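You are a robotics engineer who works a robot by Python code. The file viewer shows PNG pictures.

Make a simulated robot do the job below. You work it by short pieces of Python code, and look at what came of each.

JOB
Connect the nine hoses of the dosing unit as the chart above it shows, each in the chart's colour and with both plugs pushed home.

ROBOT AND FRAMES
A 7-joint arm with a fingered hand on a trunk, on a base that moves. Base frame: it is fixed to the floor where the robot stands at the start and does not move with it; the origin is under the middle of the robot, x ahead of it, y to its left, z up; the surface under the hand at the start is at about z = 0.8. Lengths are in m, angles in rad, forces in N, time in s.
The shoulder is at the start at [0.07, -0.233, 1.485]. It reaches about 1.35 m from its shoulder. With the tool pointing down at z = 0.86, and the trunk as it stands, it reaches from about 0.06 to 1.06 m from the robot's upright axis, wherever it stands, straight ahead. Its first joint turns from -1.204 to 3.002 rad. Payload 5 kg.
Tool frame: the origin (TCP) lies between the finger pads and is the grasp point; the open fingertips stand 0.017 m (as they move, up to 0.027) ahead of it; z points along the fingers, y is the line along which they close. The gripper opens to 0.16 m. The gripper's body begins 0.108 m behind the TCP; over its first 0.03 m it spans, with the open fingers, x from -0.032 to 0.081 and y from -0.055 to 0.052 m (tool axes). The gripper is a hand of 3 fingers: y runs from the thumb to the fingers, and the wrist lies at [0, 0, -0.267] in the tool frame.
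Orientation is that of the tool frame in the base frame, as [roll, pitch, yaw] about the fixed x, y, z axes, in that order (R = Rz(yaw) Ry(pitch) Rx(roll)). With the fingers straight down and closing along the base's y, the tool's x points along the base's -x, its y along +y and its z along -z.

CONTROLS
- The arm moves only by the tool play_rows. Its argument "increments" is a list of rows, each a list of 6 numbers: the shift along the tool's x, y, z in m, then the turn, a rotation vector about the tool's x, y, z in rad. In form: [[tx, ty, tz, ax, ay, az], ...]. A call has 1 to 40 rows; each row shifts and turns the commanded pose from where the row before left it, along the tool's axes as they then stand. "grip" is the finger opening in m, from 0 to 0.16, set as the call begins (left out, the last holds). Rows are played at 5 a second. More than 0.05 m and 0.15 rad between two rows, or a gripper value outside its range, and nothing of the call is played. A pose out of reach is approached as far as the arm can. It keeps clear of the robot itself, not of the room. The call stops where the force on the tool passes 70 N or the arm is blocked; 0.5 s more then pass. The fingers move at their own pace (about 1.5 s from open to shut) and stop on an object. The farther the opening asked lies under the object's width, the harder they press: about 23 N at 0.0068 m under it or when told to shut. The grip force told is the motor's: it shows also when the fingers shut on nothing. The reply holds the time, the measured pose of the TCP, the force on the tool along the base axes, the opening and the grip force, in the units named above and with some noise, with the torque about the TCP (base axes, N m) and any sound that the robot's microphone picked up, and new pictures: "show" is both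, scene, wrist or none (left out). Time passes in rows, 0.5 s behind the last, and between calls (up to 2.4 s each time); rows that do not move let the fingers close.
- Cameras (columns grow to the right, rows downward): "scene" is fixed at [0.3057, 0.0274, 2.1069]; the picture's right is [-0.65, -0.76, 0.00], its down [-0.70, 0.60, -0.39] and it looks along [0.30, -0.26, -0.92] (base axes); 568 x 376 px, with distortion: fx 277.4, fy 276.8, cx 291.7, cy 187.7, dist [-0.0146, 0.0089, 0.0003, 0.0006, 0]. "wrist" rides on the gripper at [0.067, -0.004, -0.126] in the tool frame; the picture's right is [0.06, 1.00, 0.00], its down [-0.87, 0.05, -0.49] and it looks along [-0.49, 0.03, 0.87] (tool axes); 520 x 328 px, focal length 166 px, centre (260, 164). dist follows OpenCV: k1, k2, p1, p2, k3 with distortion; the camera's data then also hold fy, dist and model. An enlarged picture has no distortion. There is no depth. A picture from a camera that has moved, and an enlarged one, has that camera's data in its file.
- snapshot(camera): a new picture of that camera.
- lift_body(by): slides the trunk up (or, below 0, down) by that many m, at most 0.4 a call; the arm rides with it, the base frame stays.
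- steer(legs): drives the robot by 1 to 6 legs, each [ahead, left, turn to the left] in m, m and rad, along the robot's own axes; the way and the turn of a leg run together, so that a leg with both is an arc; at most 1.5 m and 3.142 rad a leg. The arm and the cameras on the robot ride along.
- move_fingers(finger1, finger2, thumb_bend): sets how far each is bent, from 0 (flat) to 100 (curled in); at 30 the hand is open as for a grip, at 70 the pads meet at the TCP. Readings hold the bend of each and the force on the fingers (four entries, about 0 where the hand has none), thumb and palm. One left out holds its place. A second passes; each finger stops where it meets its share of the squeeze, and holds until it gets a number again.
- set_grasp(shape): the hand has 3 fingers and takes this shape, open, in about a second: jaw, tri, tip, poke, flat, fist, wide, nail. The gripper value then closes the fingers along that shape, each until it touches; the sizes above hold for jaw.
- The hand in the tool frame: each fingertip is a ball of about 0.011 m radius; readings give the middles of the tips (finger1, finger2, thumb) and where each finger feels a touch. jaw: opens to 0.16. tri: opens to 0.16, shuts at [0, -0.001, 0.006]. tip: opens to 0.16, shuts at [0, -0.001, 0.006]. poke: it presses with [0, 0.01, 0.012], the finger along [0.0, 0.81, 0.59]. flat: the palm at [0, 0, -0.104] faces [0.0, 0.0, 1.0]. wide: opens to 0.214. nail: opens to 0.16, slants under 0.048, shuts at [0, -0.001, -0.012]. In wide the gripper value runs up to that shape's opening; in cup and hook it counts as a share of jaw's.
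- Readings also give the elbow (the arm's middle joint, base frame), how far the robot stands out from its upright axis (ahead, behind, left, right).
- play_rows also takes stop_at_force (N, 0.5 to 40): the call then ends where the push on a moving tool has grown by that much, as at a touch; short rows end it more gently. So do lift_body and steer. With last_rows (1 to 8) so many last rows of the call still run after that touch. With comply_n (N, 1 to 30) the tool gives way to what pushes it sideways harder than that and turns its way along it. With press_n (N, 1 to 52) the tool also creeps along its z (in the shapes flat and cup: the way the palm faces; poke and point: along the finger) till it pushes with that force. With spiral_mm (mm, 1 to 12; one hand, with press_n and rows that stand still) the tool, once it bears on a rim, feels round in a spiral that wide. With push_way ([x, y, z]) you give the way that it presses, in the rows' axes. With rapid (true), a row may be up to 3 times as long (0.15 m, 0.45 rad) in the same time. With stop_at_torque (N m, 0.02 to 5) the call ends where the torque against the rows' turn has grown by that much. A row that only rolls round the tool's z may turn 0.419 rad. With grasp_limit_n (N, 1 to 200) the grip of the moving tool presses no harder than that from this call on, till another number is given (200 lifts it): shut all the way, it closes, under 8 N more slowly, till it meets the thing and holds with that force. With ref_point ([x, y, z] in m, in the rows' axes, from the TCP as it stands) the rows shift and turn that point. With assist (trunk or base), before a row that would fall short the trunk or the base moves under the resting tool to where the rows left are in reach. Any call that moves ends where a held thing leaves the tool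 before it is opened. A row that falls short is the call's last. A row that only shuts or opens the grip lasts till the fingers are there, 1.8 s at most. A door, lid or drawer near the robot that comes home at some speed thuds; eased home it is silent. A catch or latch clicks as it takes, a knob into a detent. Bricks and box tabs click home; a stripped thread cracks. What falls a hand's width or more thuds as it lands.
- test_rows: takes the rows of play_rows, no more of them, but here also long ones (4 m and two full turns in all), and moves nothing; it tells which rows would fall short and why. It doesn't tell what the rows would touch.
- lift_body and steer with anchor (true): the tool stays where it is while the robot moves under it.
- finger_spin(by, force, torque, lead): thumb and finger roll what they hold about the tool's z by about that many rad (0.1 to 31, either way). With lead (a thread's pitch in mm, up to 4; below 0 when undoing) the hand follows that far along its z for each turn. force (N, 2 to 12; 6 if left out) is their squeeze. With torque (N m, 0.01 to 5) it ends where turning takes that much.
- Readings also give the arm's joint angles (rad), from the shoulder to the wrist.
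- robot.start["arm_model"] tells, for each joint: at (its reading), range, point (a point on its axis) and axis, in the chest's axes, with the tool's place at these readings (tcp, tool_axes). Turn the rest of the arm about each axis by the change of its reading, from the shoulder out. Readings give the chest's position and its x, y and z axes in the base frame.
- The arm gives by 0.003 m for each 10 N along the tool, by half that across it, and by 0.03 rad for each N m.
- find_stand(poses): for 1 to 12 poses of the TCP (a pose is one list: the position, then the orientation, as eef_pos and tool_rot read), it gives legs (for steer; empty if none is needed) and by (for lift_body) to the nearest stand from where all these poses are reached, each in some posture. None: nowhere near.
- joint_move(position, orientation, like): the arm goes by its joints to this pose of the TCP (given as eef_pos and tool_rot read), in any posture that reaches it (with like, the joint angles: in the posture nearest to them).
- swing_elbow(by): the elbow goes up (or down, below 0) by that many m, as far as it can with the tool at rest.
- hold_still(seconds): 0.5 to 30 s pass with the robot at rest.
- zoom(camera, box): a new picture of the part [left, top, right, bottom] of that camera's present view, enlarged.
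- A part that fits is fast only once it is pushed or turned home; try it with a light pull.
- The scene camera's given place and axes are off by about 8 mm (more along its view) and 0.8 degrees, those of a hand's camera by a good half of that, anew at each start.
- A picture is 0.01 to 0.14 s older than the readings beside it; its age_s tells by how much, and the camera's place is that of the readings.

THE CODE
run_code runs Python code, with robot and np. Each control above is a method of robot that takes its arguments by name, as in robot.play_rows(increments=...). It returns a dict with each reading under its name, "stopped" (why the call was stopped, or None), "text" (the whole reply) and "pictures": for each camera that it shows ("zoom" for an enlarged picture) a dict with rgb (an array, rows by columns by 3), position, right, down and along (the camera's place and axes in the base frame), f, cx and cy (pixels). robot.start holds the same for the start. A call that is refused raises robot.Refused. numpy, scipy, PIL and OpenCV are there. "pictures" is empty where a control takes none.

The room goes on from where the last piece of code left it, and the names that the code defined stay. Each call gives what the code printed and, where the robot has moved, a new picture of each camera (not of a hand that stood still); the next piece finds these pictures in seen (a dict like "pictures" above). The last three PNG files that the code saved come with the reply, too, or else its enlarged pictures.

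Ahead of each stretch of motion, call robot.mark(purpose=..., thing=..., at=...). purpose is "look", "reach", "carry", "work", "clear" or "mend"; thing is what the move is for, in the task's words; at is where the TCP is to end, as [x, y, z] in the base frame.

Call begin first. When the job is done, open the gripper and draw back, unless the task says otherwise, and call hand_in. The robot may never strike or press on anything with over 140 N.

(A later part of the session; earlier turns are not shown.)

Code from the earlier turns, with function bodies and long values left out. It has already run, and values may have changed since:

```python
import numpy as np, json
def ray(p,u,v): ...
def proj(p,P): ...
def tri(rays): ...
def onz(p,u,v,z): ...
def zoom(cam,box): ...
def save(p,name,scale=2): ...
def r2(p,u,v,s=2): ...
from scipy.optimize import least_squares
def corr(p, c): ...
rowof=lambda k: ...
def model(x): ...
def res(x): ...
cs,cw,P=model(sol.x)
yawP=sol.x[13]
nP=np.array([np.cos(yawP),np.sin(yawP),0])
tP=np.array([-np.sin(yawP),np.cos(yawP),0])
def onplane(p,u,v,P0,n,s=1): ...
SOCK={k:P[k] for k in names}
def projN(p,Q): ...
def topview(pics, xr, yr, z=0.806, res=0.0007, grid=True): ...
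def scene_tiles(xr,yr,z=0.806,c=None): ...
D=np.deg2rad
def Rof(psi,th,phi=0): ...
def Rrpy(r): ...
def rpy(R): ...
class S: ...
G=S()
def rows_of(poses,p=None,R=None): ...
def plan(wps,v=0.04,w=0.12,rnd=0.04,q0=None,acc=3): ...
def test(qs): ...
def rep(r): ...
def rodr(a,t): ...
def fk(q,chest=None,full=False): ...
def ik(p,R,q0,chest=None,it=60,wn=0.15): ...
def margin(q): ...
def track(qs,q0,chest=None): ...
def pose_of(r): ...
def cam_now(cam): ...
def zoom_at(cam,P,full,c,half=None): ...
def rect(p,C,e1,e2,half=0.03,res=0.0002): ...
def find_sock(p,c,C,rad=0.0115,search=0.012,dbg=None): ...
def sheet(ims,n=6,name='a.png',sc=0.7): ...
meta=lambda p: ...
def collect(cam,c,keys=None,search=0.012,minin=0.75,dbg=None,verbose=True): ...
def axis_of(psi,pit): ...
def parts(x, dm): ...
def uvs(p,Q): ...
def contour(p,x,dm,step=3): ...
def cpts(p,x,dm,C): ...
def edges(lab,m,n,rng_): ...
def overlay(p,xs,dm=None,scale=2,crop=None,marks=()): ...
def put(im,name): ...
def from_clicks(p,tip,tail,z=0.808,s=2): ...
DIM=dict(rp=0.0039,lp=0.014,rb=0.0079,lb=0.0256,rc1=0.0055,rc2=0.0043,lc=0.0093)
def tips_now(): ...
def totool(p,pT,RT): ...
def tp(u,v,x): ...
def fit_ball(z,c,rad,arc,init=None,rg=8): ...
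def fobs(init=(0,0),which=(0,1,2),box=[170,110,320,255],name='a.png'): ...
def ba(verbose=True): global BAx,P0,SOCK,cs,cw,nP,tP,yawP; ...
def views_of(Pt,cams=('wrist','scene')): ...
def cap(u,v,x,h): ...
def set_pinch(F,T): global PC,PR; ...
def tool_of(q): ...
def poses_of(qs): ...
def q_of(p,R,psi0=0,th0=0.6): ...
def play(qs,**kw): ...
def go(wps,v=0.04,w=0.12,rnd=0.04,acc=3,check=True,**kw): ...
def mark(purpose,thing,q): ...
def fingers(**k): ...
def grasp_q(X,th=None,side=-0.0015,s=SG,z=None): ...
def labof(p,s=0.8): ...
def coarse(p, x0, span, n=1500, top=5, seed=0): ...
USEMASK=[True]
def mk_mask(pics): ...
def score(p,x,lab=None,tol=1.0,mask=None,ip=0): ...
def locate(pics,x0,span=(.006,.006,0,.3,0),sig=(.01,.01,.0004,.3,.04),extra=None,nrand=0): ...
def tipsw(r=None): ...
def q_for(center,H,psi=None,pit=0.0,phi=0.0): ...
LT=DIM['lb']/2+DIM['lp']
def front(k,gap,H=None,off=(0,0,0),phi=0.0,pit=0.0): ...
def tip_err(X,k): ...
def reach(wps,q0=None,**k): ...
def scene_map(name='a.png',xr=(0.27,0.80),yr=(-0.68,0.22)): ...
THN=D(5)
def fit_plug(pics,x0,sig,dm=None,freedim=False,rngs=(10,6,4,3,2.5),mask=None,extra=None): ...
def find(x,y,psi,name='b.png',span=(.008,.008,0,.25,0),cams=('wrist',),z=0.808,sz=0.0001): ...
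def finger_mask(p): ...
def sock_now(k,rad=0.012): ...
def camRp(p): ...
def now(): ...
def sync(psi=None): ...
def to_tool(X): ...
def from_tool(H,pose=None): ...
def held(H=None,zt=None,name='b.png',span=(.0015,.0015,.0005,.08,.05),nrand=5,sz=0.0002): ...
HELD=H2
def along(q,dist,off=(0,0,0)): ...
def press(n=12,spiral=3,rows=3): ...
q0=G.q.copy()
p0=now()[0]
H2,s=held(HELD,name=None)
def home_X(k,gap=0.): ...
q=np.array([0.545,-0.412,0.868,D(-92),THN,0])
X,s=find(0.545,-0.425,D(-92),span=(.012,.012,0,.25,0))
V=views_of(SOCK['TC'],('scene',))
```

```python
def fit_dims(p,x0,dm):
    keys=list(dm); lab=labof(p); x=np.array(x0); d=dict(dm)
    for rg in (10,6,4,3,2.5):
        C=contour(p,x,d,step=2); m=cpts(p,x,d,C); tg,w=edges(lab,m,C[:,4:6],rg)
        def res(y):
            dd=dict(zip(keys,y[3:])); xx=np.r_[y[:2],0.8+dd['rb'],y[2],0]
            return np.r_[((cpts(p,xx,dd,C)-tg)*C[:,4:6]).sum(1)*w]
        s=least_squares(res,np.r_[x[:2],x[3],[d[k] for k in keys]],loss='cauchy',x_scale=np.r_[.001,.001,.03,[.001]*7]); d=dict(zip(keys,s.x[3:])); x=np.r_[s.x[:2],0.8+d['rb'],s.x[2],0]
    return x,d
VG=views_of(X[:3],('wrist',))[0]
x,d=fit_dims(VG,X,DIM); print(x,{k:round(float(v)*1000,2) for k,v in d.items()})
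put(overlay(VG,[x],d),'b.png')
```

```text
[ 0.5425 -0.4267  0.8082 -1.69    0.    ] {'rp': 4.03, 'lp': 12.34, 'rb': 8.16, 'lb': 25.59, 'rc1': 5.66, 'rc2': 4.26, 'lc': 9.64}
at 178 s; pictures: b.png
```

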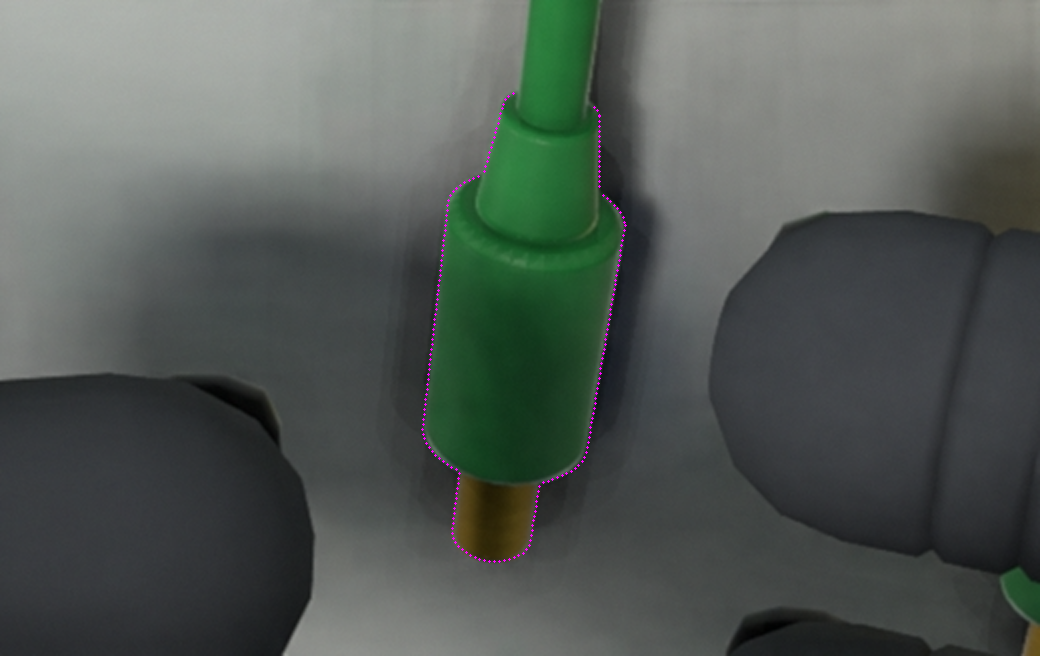

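```python
def gap_of(k,cams=('scene',),name=None):
    V=views_of(home_X(k)[:3],cams); USEMASK[0]='wrist' in cams; mk0=mk_mask(V); USEMASK[0]=True
    mask=lambda ip,p,m,C:mk0(ip,p,m,C)*(C[:,0]>0)
    def ex(x):
        f=x[:3]+axis_of(x[3],x[4])*(DIM['lb']/2+0.003)-SOCK[k]; return [f@tP/0.0003,f[2]/0.0003]
    best=None
    for g in (0,0.002,0.004,0.007):
        x,_,b=fit_plug(V,home_X(k,g),np.array([.01,.01,.01,.03,.03]),rngs=(4,3,2.5),extra=ex,mask=mask)
        s=np.mean([score(p,x,mask=mask,ip=i) for i,p in enumerate(V)])
        if best is None or s>best[1]: best=(x,s)
    x,s=best; g=-(x[:3]+axis_of(x[3],x[4])*DIM['lb']/2-SOCK[k])@nP
    print(k,'gap %.1f mm yaw %.3f pitch %.3f score %.2f'%(g*1000,x[3]-yawP,x[4],s))
    u,v=proj(V[0],x[:3])*5; u,v=int(u),int(v); im=overlay(V[0],[x],scale=5)[max(0,v-200):v+200,max(0,u-200):u+200]
    if name: put(im,name)
    return g,im
g,_=gap_of('TC',name='a.png')
def find(x,y,psi,name='b.png',span=(.008,.008,0,.25,0),cams=('wrist',),z=0.8082,sz=0.0002):
    X0=np.array([x,y,z,psi,0]); V=views_of(X0[:3],cams); X,s=locate(V,X0,span=span,sig=(.01,.01,sz,.3,.08)); print('plug',X.round(4),'score %.2f'%s)
    put(np.hstack([overlay(v,[X])[:656] for v in V]),name); return X,s
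X,s=find(0.5425,-0.4267,-1.69,span=(.002,.002,0,.05,.06))
```

```text
TC gap 1.4 mm yaw 0.015 pitch -0.006 score 0.97
plug [ 0.5425 -0.4264  0.8083 -1.6888 -0.0827] score 0.64
at 178 s; pictures: a.png, b.png
```

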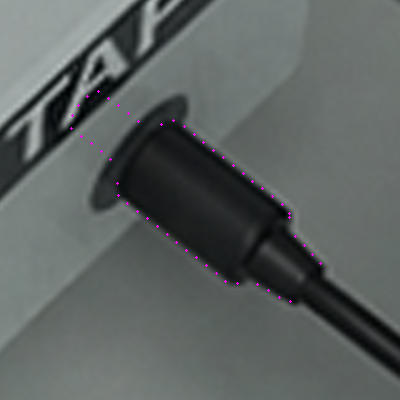

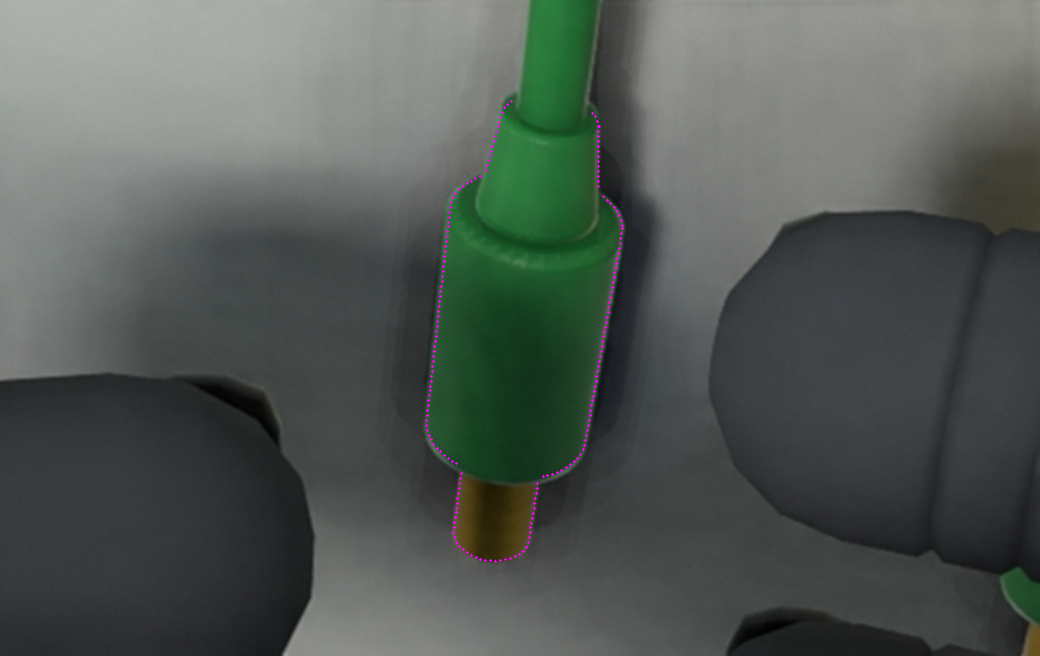

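```python
DIM0=dict(DIM); DIMG=dict(d); DIMG.update(rb=0.0081,rp=0.004,lp=0.013)
def setdim(dm):
    global LT
    DIM.update(dm); LT=DIM['lb']/2+DIM['lp']
def pick(X,thing,s=-0.013,side=0.0,th=None,squeeze=13,lift=0.06,liftto=None):
    global HELD
    gq=grasp_q(X,th=THN if th is None else th,side=side,s=s,z=0.812); sync(); gq[3]+=2*np.pi*np.round((G.q[3]-gq[3])/(2*np.pi))
    mark('reach',thing,gq)
    go([gq+[0,0,0.022,0,0,0],gq+[0,0,0.008,0,0,0]],v=0.016,rnd=0.01); sync()
    go([gq+[0,0,-0.004,0,0,0]],v=0.004,acc=1,stop_at_force=3.0,check=False)
    r=robot.play_rows(increments=[[0,0,0,0,0,0]],grip=0.0,grasp_limit_n=5,press_n=3); G.last=r; tipsw()
    HELD=to_tool(X); H,sc=held(HELD,span=(.003,.003,.0003,.25,.05),nrand=10); HELD=H; sync()
    return H,sc
setdim(DIMG); X[4]=-0.03
H,sc=pick(X,'green hose plug',side=-0.0015)
```

```text
t 180.0 pos [0.5433, -0.4166, 0.808] F [0.4, 0.4, -0.7] open 0.0232 ff 0.0 stop None j [1.216, 0.955, -1.805, 1.265, -1.045, -0.131, 2.009]
   pinch [ 0.5434 -0.4155  0.82   -1.6895  0.089   0.0016] off mm [ 0.9 -2.2 -0. ] rot mrad [-1.9 -1.4 -0.6]
t 181.5 pos [0.5438, -0.4172, 0.7994] F [-0.4, -0.3, 2.1] open 0.0235 ff 0.1 stop stopped in row 4: the force on the tool changed by as much as was asked; the commanded pose now lies on the row's line, as far along as the tool got j [1.204, 0.948, -1.798, 1.25, -1.038, -0.129, 2.009]
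   pinch [ 0.5439 -0.4161  0.8114 -1.6983  0.088   0.0036] off mm [0. 0. 0.] rot mrad [0. 0. 0.]
  F [0.4, 0.0, 1.4] forces [2.5, 1.9, 3.9] ff 3.5 tips [[0.015, 0.0103, -0.0119], [-0.0148, 0.0163, -0.0121], [-0.0004, -0.0202, -0.0127]] 
  world [[0.5556, -0.4014, 0.8099], [0.5578, -0.4316, 0.8127], [0.5234, -0.4127, 0.8119]] touch [[0.5496, -0.4016, 0.8057], [0.5484, -0.4308, 0.8092], [0.5338, -0.4142, 0.8118]] t 183.4
held [ 0.5409 -0.4299  0.8087 -1.6244 -0.0054] score 0.91 in tool mm [-14.5  -1.5  -5.4] [-0.993  0.072  0.094]
at 189 s; pictures: scene, wrist, b.png
```

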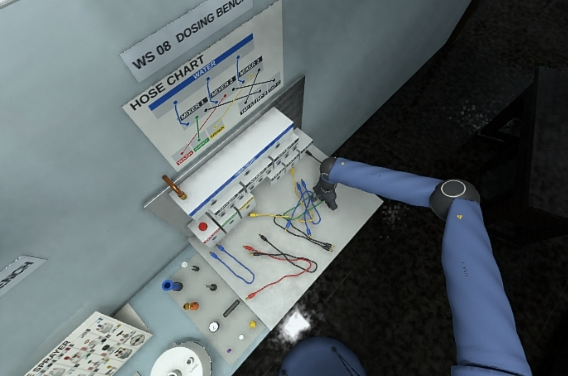

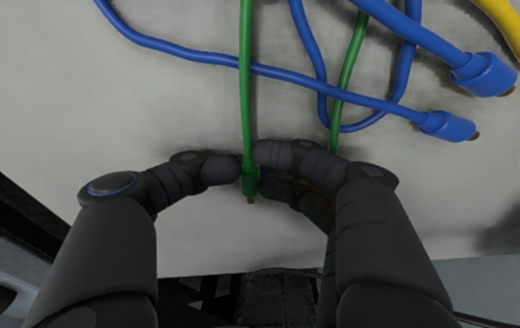

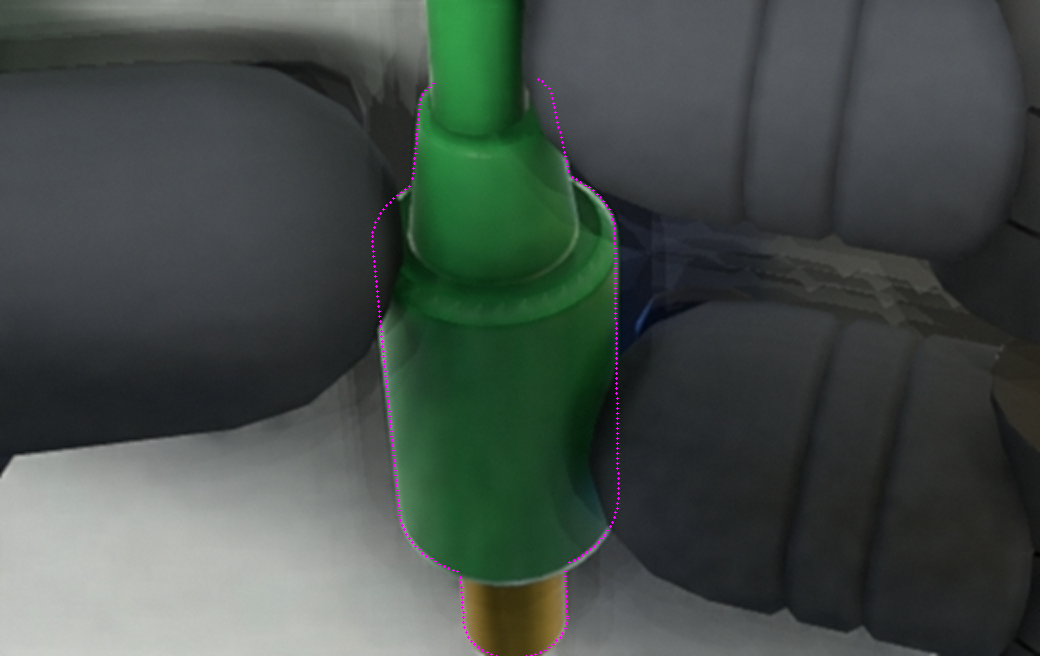

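```python
import inspect
scene_map('a.png')
p=robot.snapshot(camera='scene')['pictures']['scene']; save(p,'b.png')
p=robot.snapshot(camera='wrist')['pictures']['wrist']; save(p,'c.png')
```

```text
at 192 s; pictures: a.png, b.png, c.png
```

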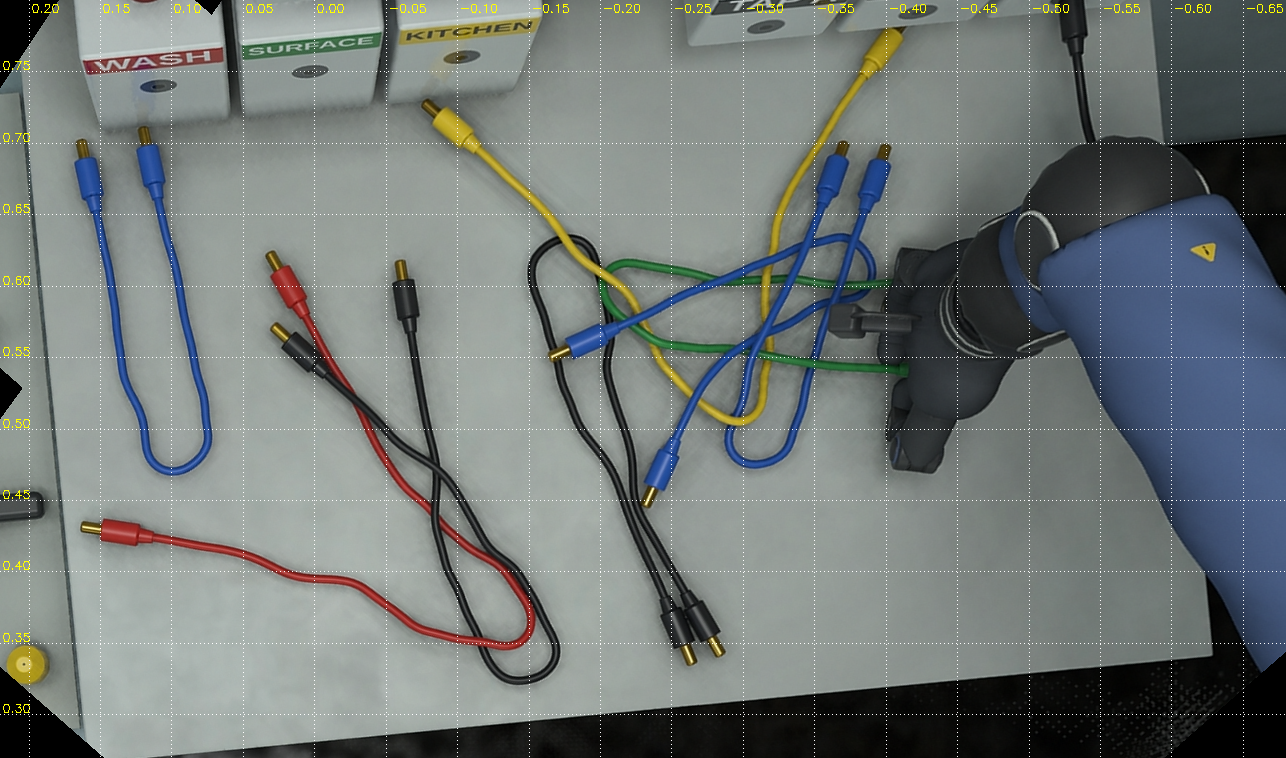

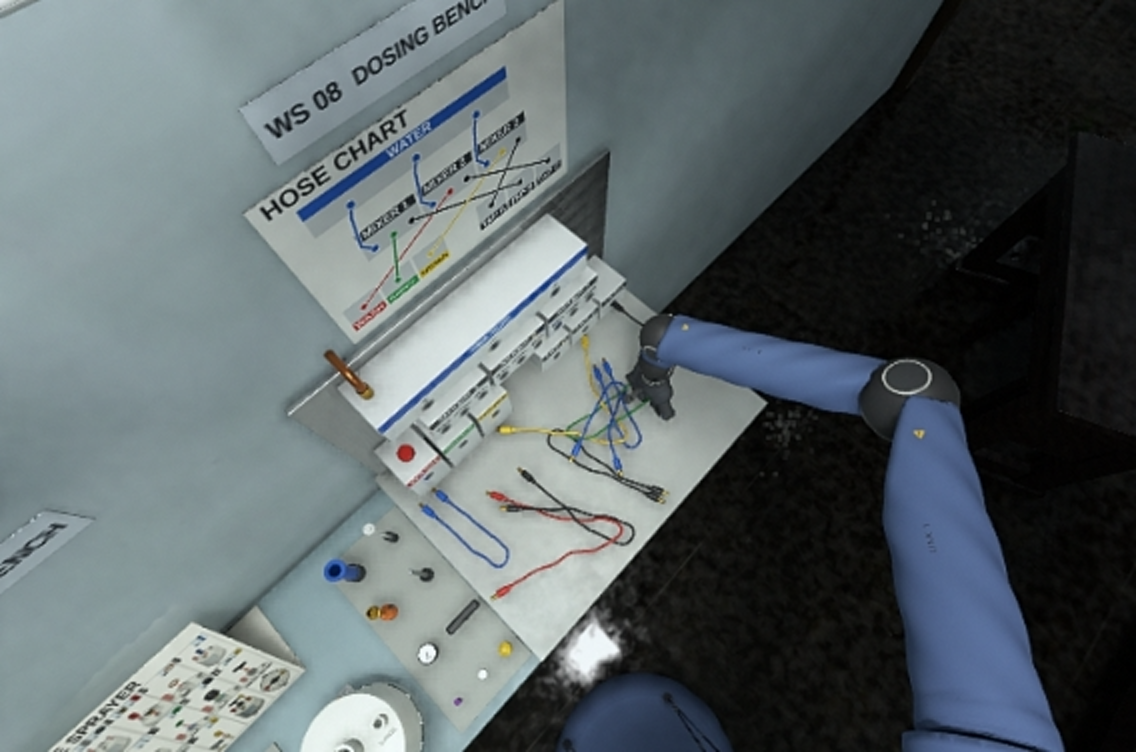

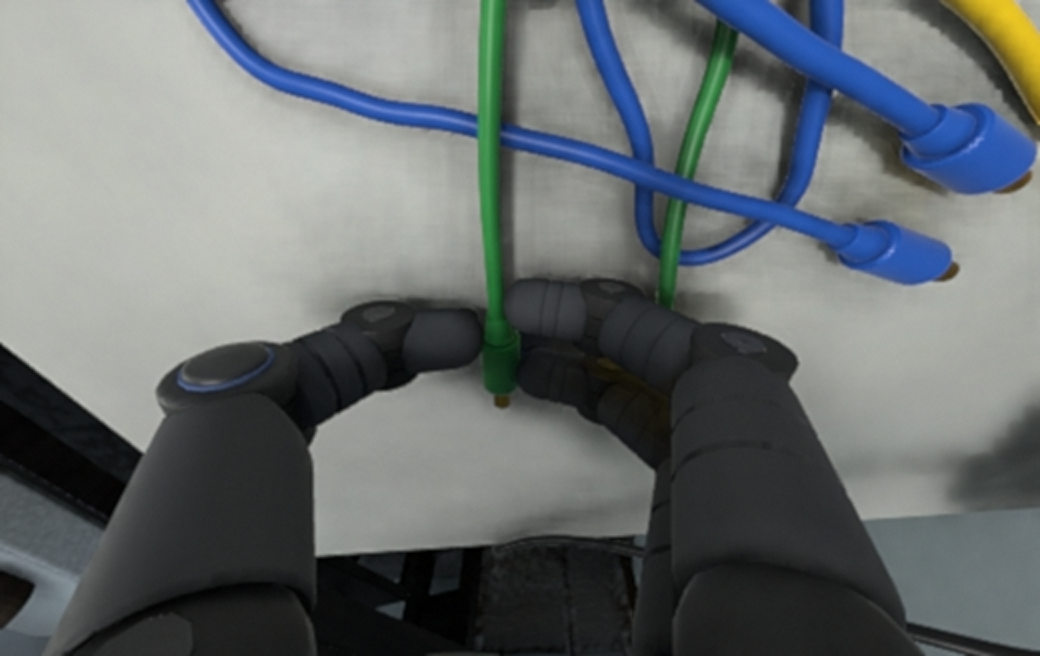

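```python
tiles=[zoom('scene',[u,v,u+60,v+40]) for u,v in [(270,185),(285,175),(265,200),(285,205),(275,215)]]
tv=topview([corr(t,cs) for t in tiles],(0.45,0.72),(-0.45,-0.12),z=0.807,res=0.0003,grid=False); put(tv,'a.png')
p=robot.snapshot(camera='wrist')['pictures']['wrist']
z=zoom('wrist',[170,0,450,177]); save(z,'b.png')
```

```text
at 192 s; pictures: a.png, b.png
```

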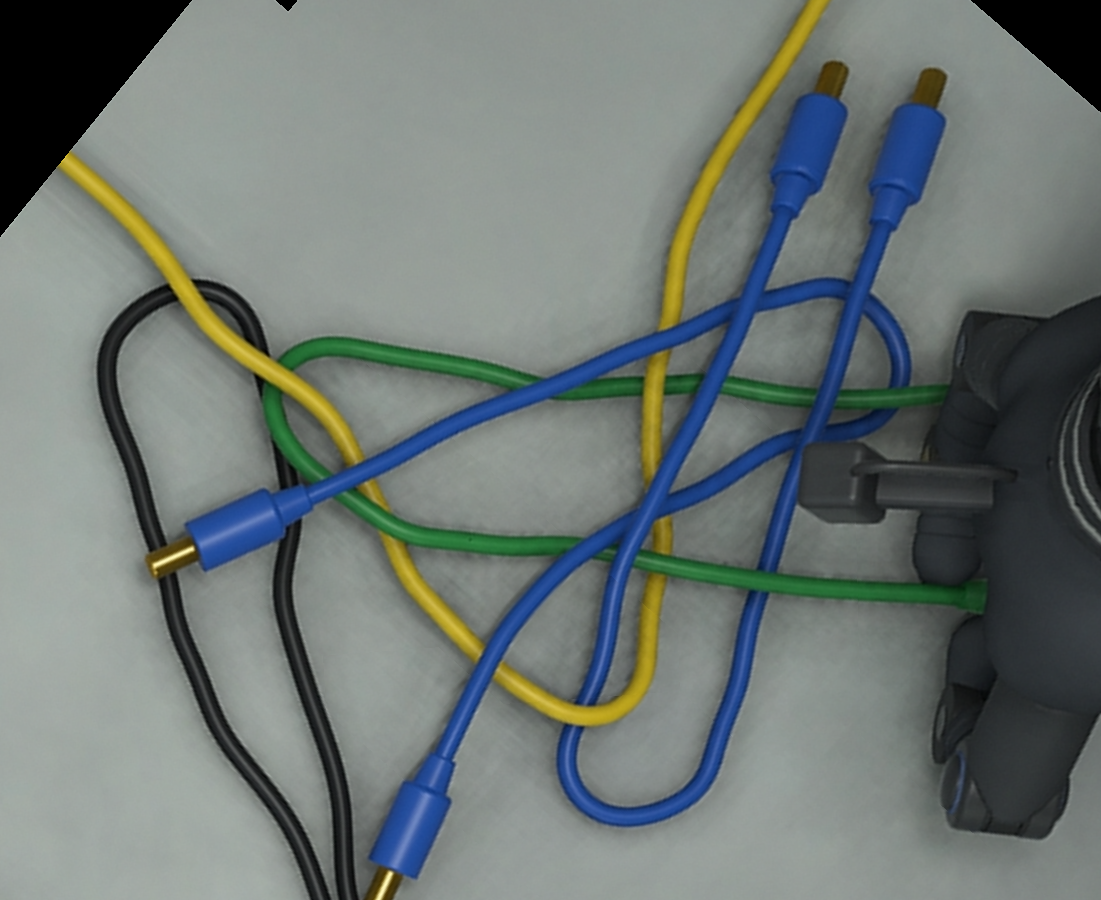

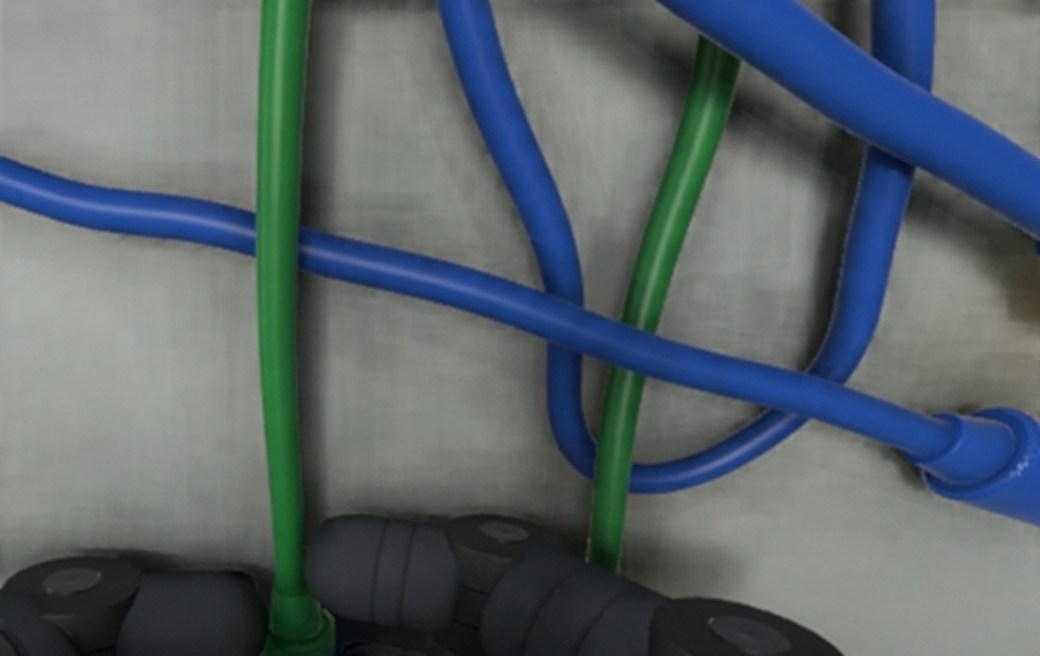

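```python
sync()
q1=np.array([0.535,-0.39,0.90,-1.6,THN,0]); q2=np.array([0.52,-0.32,1.08,-1.0,THN,0])
mark('carry','green hose',q2)
r=go([G.q+[0,0,0.012,0,0,0]],v=0.004,grip=0.0,grasp_limit_n=13); tipsw()
r=go([q1,q2],v=0.025,w=0.1); tipsw()
HELD,sc=held()
save(robot.snapshot(camera='scene')['pictures']['scene'],'a.png')
save(robot.snapshot(camera='wrist')['pictures']['wrist'],'c.png')
```

```text
t 193.5 pos [0.543, -0.4162, 0.8117] F [-0.2, 0.5, -0.9] open 0.0073 ff 9.1 stop None j [1.215, 0.956, -1.791, 1.265, -1.056, -0.134, 2.014]
   pinch [ 0.5431 -0.4152  0.8237 -1.6984  0.088   0.0026] off mm [-1.1 -0.  -2.4] rot mrad [ 0.6 -2.2 -1.6]
  F [-0.2, 0.5, -0.9] forces [2.5, 4.0, 7.8] ff 9.1 tips [[0.015, 0.0103, -0.0119], [-0.0153, 0.0153, -0.011], [-0.0003, -0.0181, -0.0131]] 
  world [[0.5552, -0.4016, 0.8223], [0.5563, -0.4323, 0.824], [0.5251, -0.413, 0.8247]] touch [[0.5471, -0.4058, 0.8224], [0.5477, -0.4309, 0.8231], [0.5338, -0.4153, 0.8236]] t 193.5
t 197.4 pos [0.5185, -0.3206, 1.0635] F [0.8, -0.3, -1.0] open 0.0055 ff 13.1 stop None j [1.62, 1.087, -1.862, 1.756, -1.332, -0.115, 1.655]
   pinch [ 0.518  -0.3197  1.0755 -0.9947  0.086  -0.0016] off mm [-2.1  0.3 -4.5] rot mrad [0.2 2.  5.3]
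  F [0.8, -0.3, -1.0] forces [3.6, 6.8, 12.5] ff 13.1 tips [[0.0156, 0.0104, -0.0093], [-0.015, 0.0154, -0.0102], [0.0001, -0.0173, -0.0137]] 
  world [[0.5183, -0.3012, 1.0714], [0.5391, -0.324, 1.0749], [0.5033, -0.3289, 1.0772]] touch [[0.5142, -0.3106, 1.0739], [0.5326, -0.3293, 1.0747], [0.5113, -0.3251, 1.0742]] t 197.4
held [ 0.5256 -0.3336  1.0726 -0.9864  0.0637] score 0.87 in tool mm [-15.5  -1.1  -5.3] [-1.     0.011  0.021]
at 200 s; pictures: scene, wrist, b.png, a.png, c.png
```

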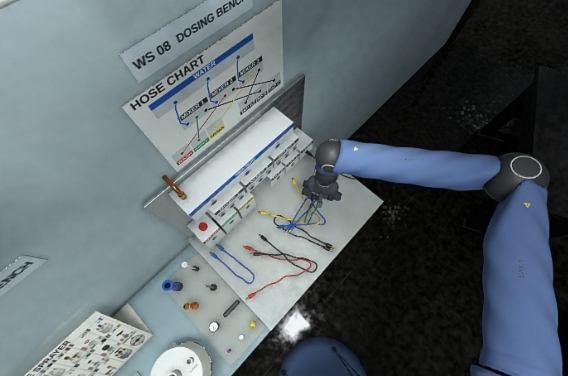

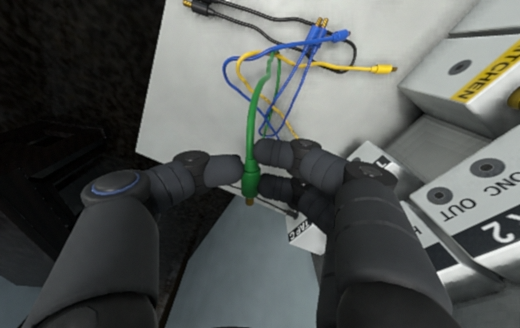

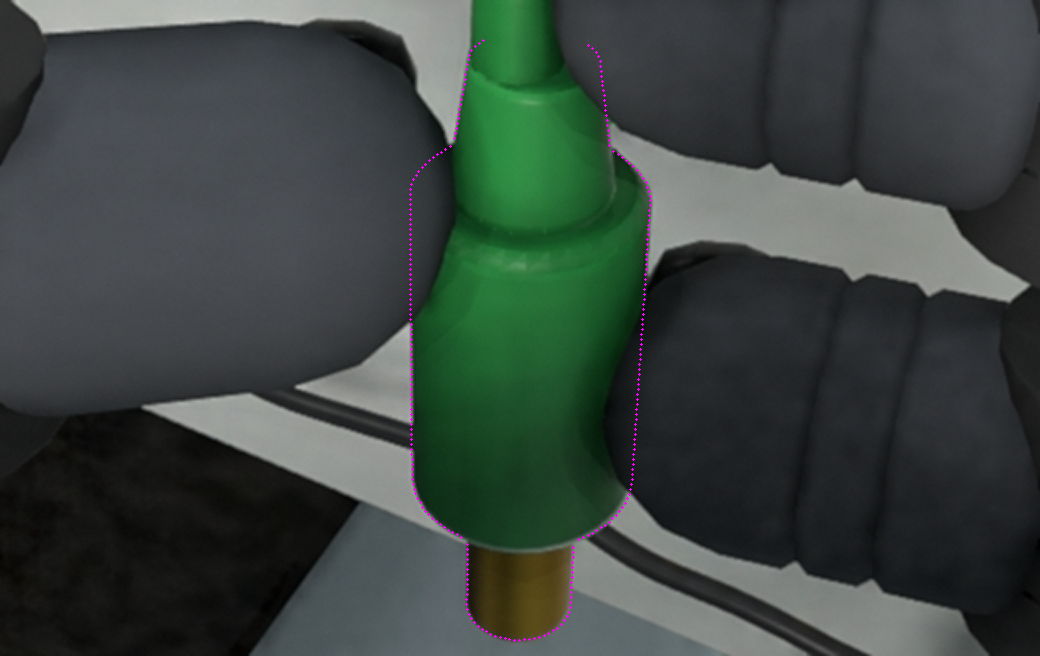

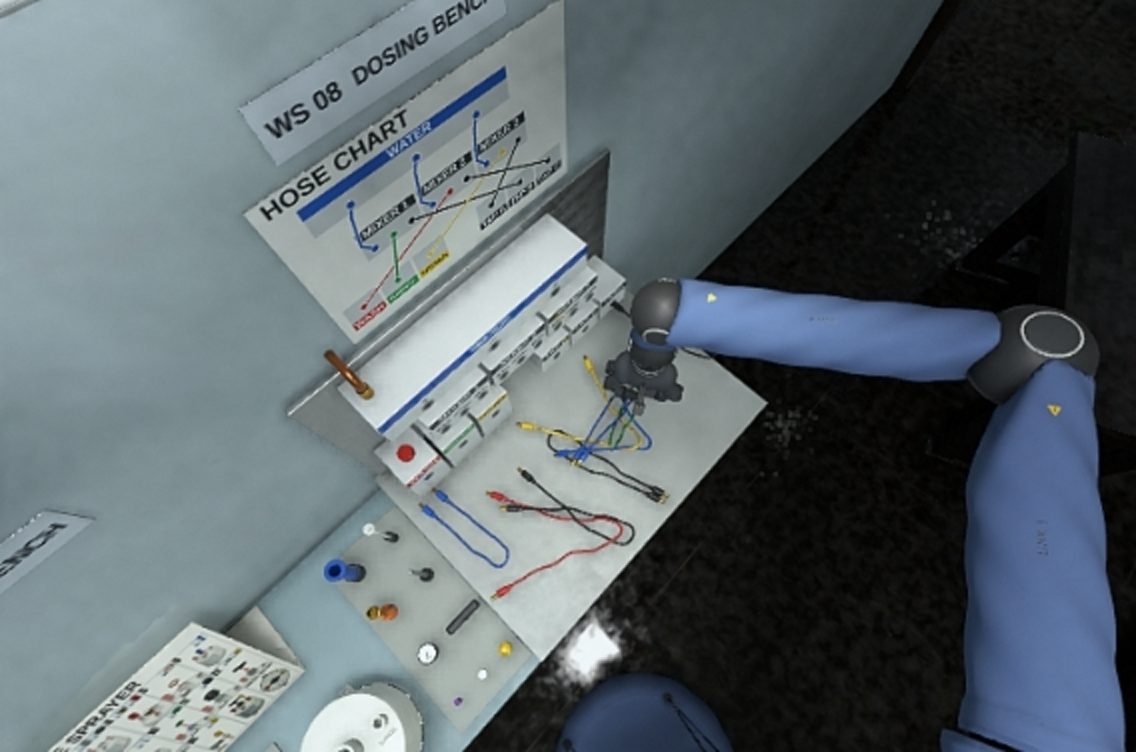

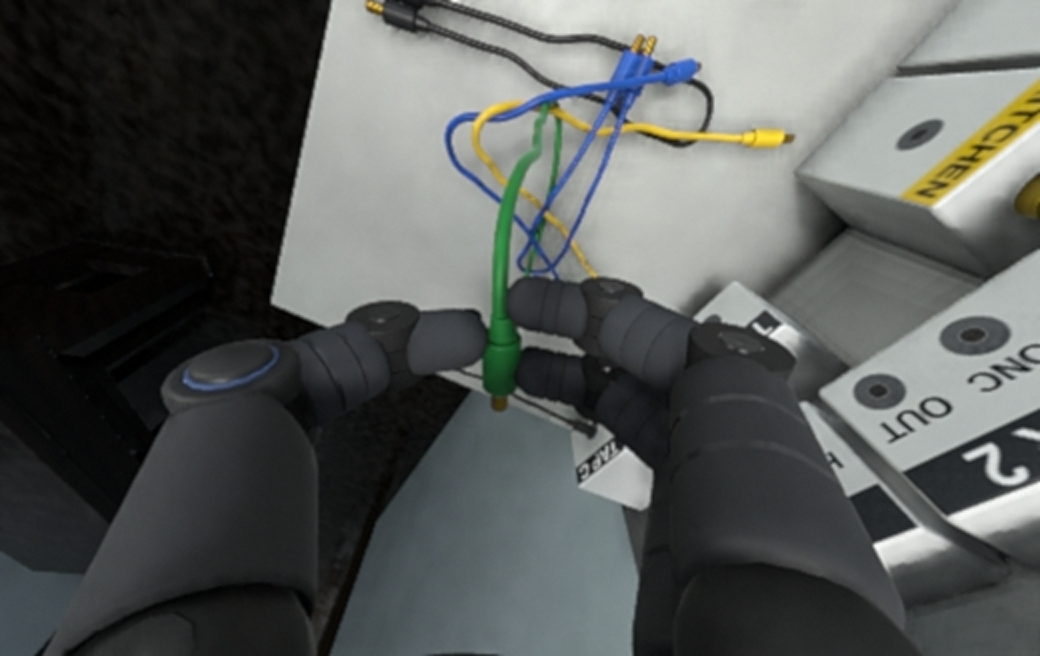

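```python
z=zoom('wrist',[190,0,410,150]); save(z,'b.png')
scene_map('a.png')
```

```text
at 200 s; pictures: b.png, a.png
```

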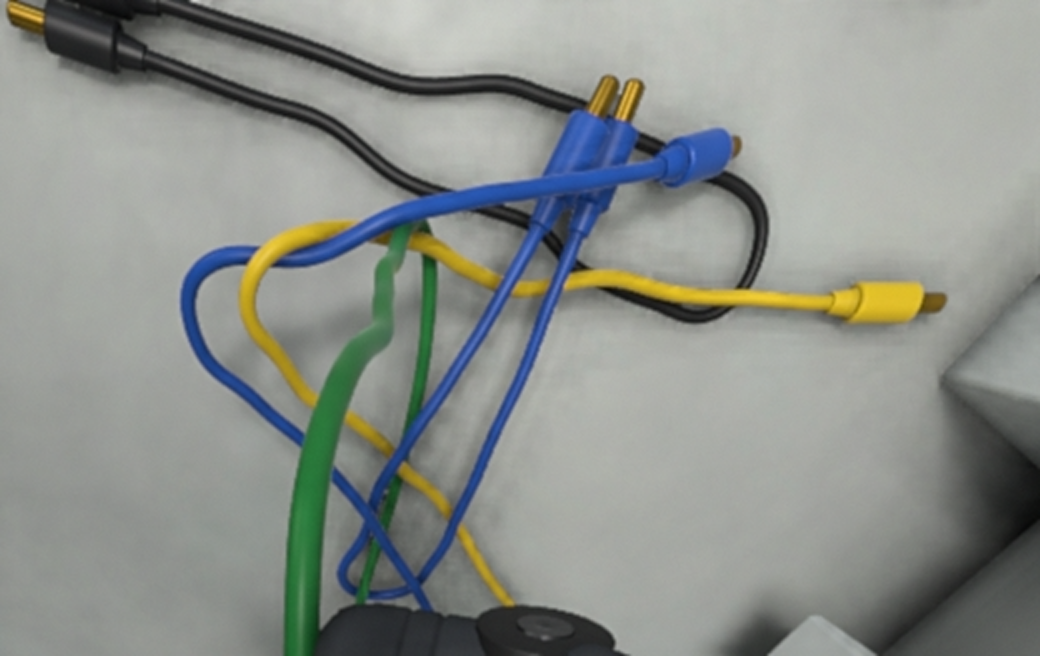

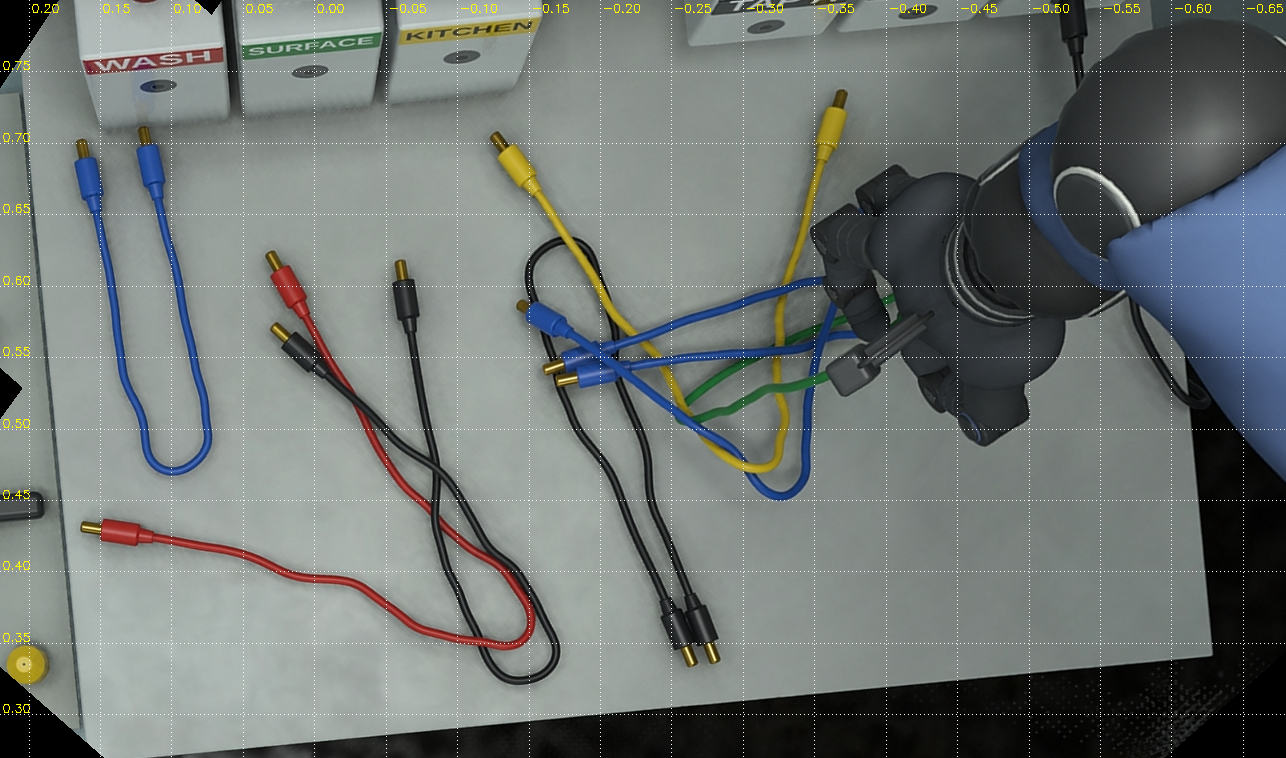

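```python
sync()
q1=np.array([0.50,-0.20,1.12,-0.2,THN,0]); q2=np.array([0.50,-0.13,1.27,0.6,THN,0])
mark('carry','green hose',q2)
r=go([q1,q2],v=0.022,w=0.1); tipsw()
HELD,sc=held(name=None)
save(robot.snapshot(camera='scene')['pictures']['scene'],'a.png')
save(robot.snapshot(camera='wrist')['pictures']['wrist'],'c.png')
```

```text
t 204.4 pos [0.502, -0.1308, 1.256] F [-0.5, -0.1, -1.0] open 0.0053 ff 12.7 stop None j [2.089, 0.909, -2.087, 2.016, -1.271, 0.195, 0.464]
   pinch [ 0.5011 -0.1314  1.268   0.6016  0.087   0.0006] off mm [ 1.1 -1.4 -2. ] rot mrad [0.3 0.6 1.6]
  F [-0.5, -0.1, -1.0] forces [3.8, 6.7, 12.3] ff 12.7 tips [[0.0156, 0.0104, -0.0093], [-0.015, 0.0154, -0.0102], [0.0001, -0.0173, -0.0137]] 
  world [[0.4826, -0.1315, 1.2639], [0.5049, -0.1102, 1.2675], [0.5107, -0.1458, 1.2696]] touch [[0.4913, -0.1355, 1.2651], [0.5104, -0.1179, 1.2667], [0.5066, -0.1365, 1.2673]] t 204.4
held [ 0.5144 -0.1229  1.2638  0.6102  0.0986] score 0.92 in tool mm [-15.7  -1.   -5.2] [-1.     0.011 -0.01 ]
at 205 s; pictures: scene, wrist, a.png, c.png
```

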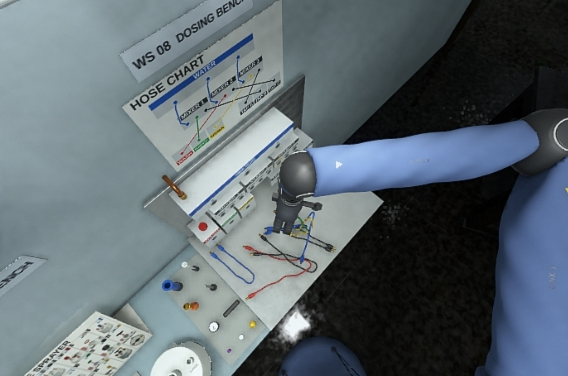

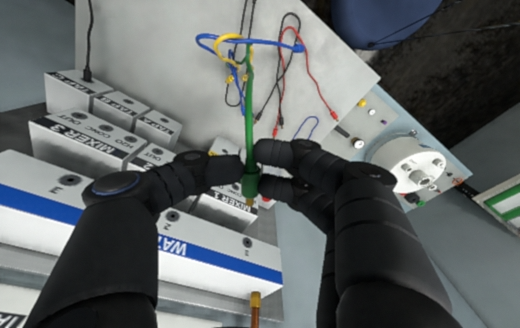

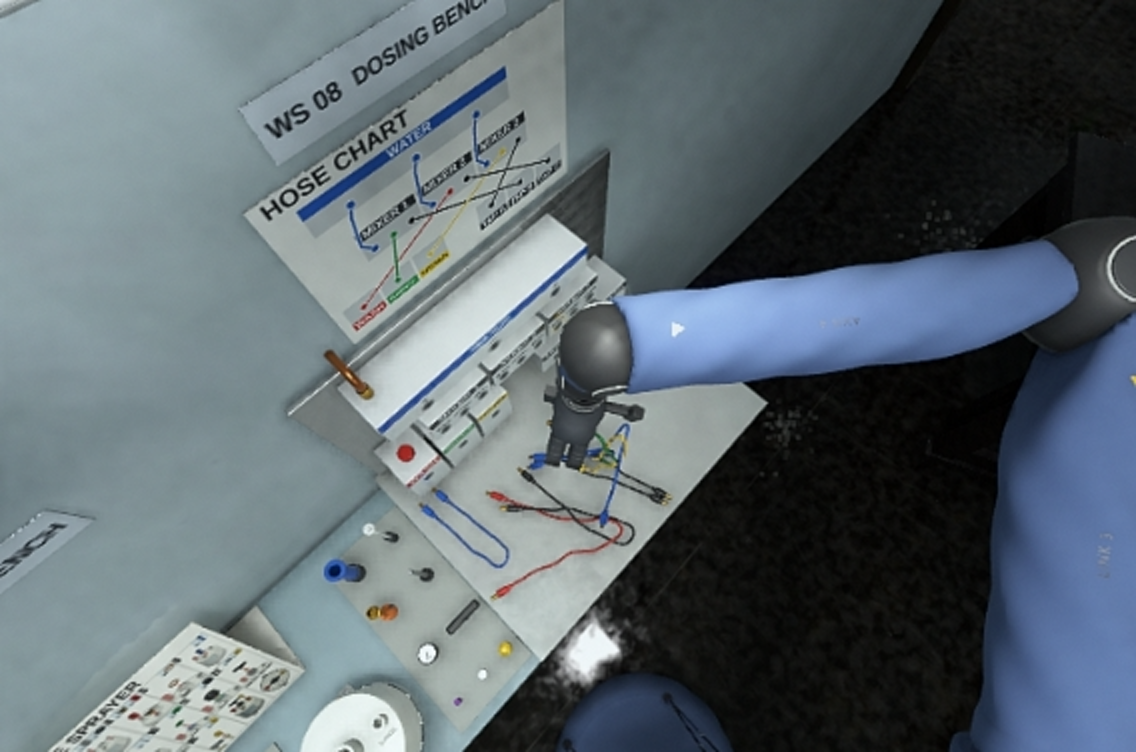

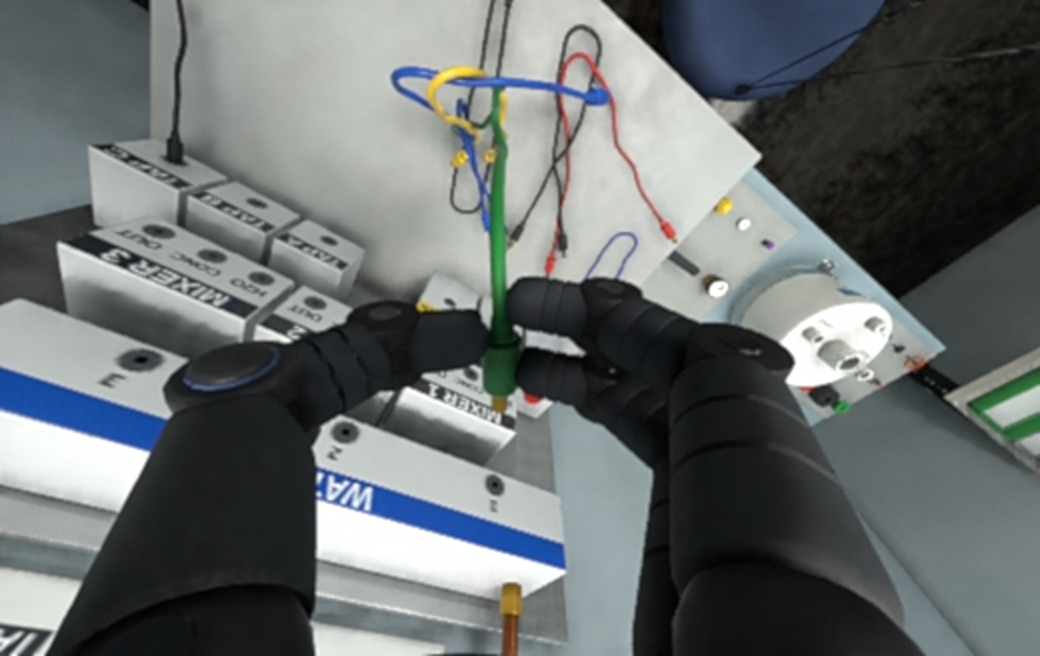

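```python
z=zoom('wrist',[170,15,330,130]); save(z,'b.png')
z=zoom('scene',[250,195,345,275]); save(z,'a.png')
```

```text
at 205 s; pictures: b.png, a.png
```

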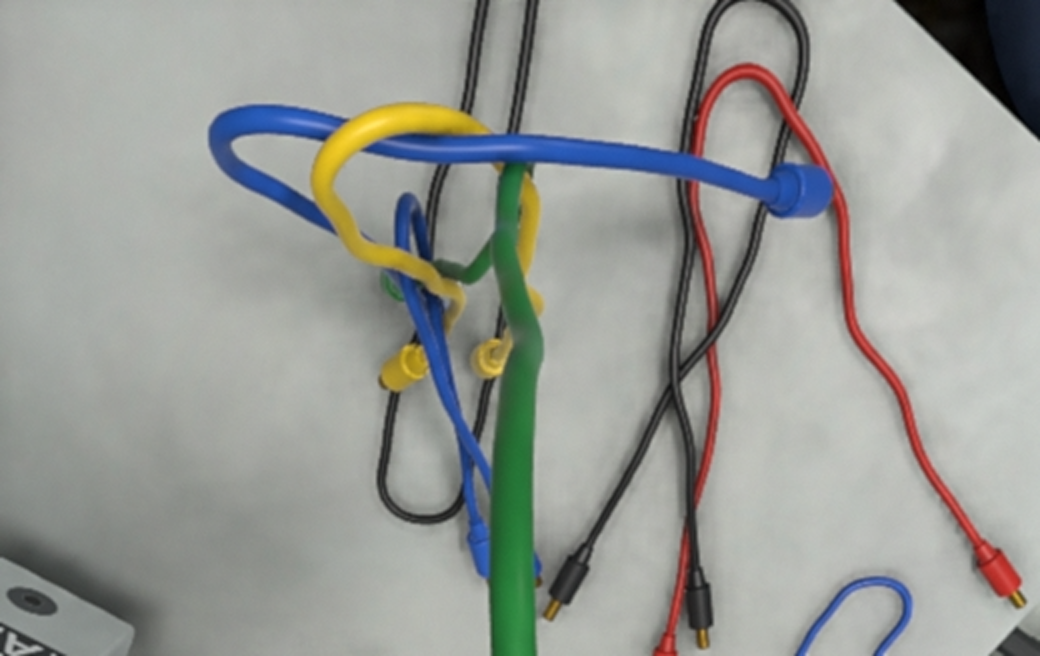

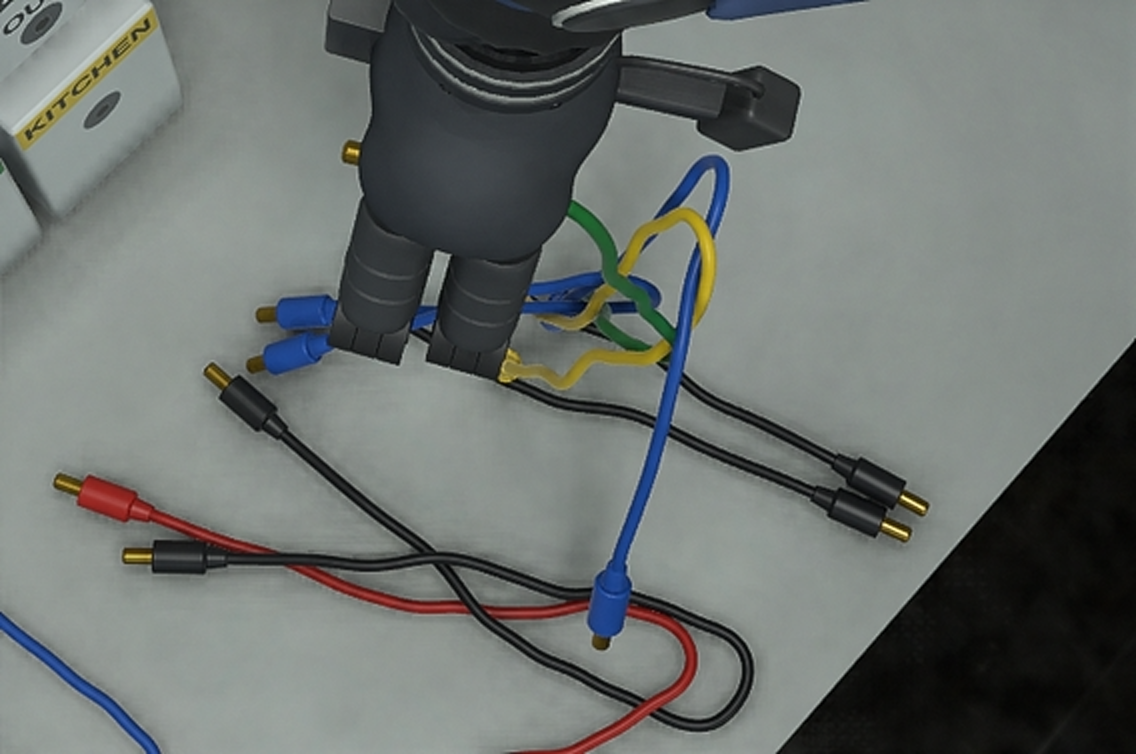

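```python
zw=corr(zoom('wrist',[170,15,330,130]),cw); zs=corr(zoom('scene',[250,195,345,275]),cs)
print(zw['rgb'].shape,zs['rgb'].shape,zw.keys())
def rayof(p,u,v,s=2):
    u=(u+.5)/s-.5; v=(v+.5)/s-.5
    d=np.array(p['along'])+np.array(p['right'])*(u-p['cx'])/p['f']+np.array(p['down'])*(v-p['cy'])/p.get('fy',p['f']); return np.array(p['position']),d/np.linalg.norm(d)
def tri2(p1,a,p2,b,s=2):
    o1,d1=rayof(p1,*a,s); o2,d2=rayof(p2,*b,s); t=np.linalg.lstsq(np.c_[d1,-d2],o2-o1,rcond=None)[0]
    A=o1+d1*t[0]; B=o2+d2*t[1]; return ((A+B)/2).round(3),round(np.linalg.norm(A-B)*1000,1)
for n,a,b in [('blue plug',(800,190),(610,600)),('yellow top',(400,115),(690,215)),('blue U',(225,135),(715,165)),('kink',(512,170),(680,345)),('G2',(395,285),(595,320)),('Y',(490,358),(505,362)),('B2 loop',(410,203),(655,295))]:
    print(n,tri2(zw,a,zs,b))
```

```text
(328, 520, 3) (377, 568, 3) dict_keys(['position', 'right', 'down', 'along', 'f', 'cx', 'cy', 'age_s', 'rgb'])
blue plug (array([ 0.388, -0.115,  0.969]), np.float64(0.5))
yellow top (array([ 0.446, -0.192,  1.234]), np.float64(5.4))
blue U (array([ 0.48 , -0.248,  1.087]), np.float64(0.0))
kink (array([ 0.442, -0.194,  1.048]), np.float64(5.4))
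G2 (array([ 0.523, -0.231,  0.765]), np.float64(16.3))
Y (array([ 0.517, -0.17 ,  0.838]), np.float64(0.9))
B2 loop (array([ 0.476, -0.222,  0.955]), np.float64(0.9))
at 205 s; pictures: 617_zoom.png, 618_zoom.png
```

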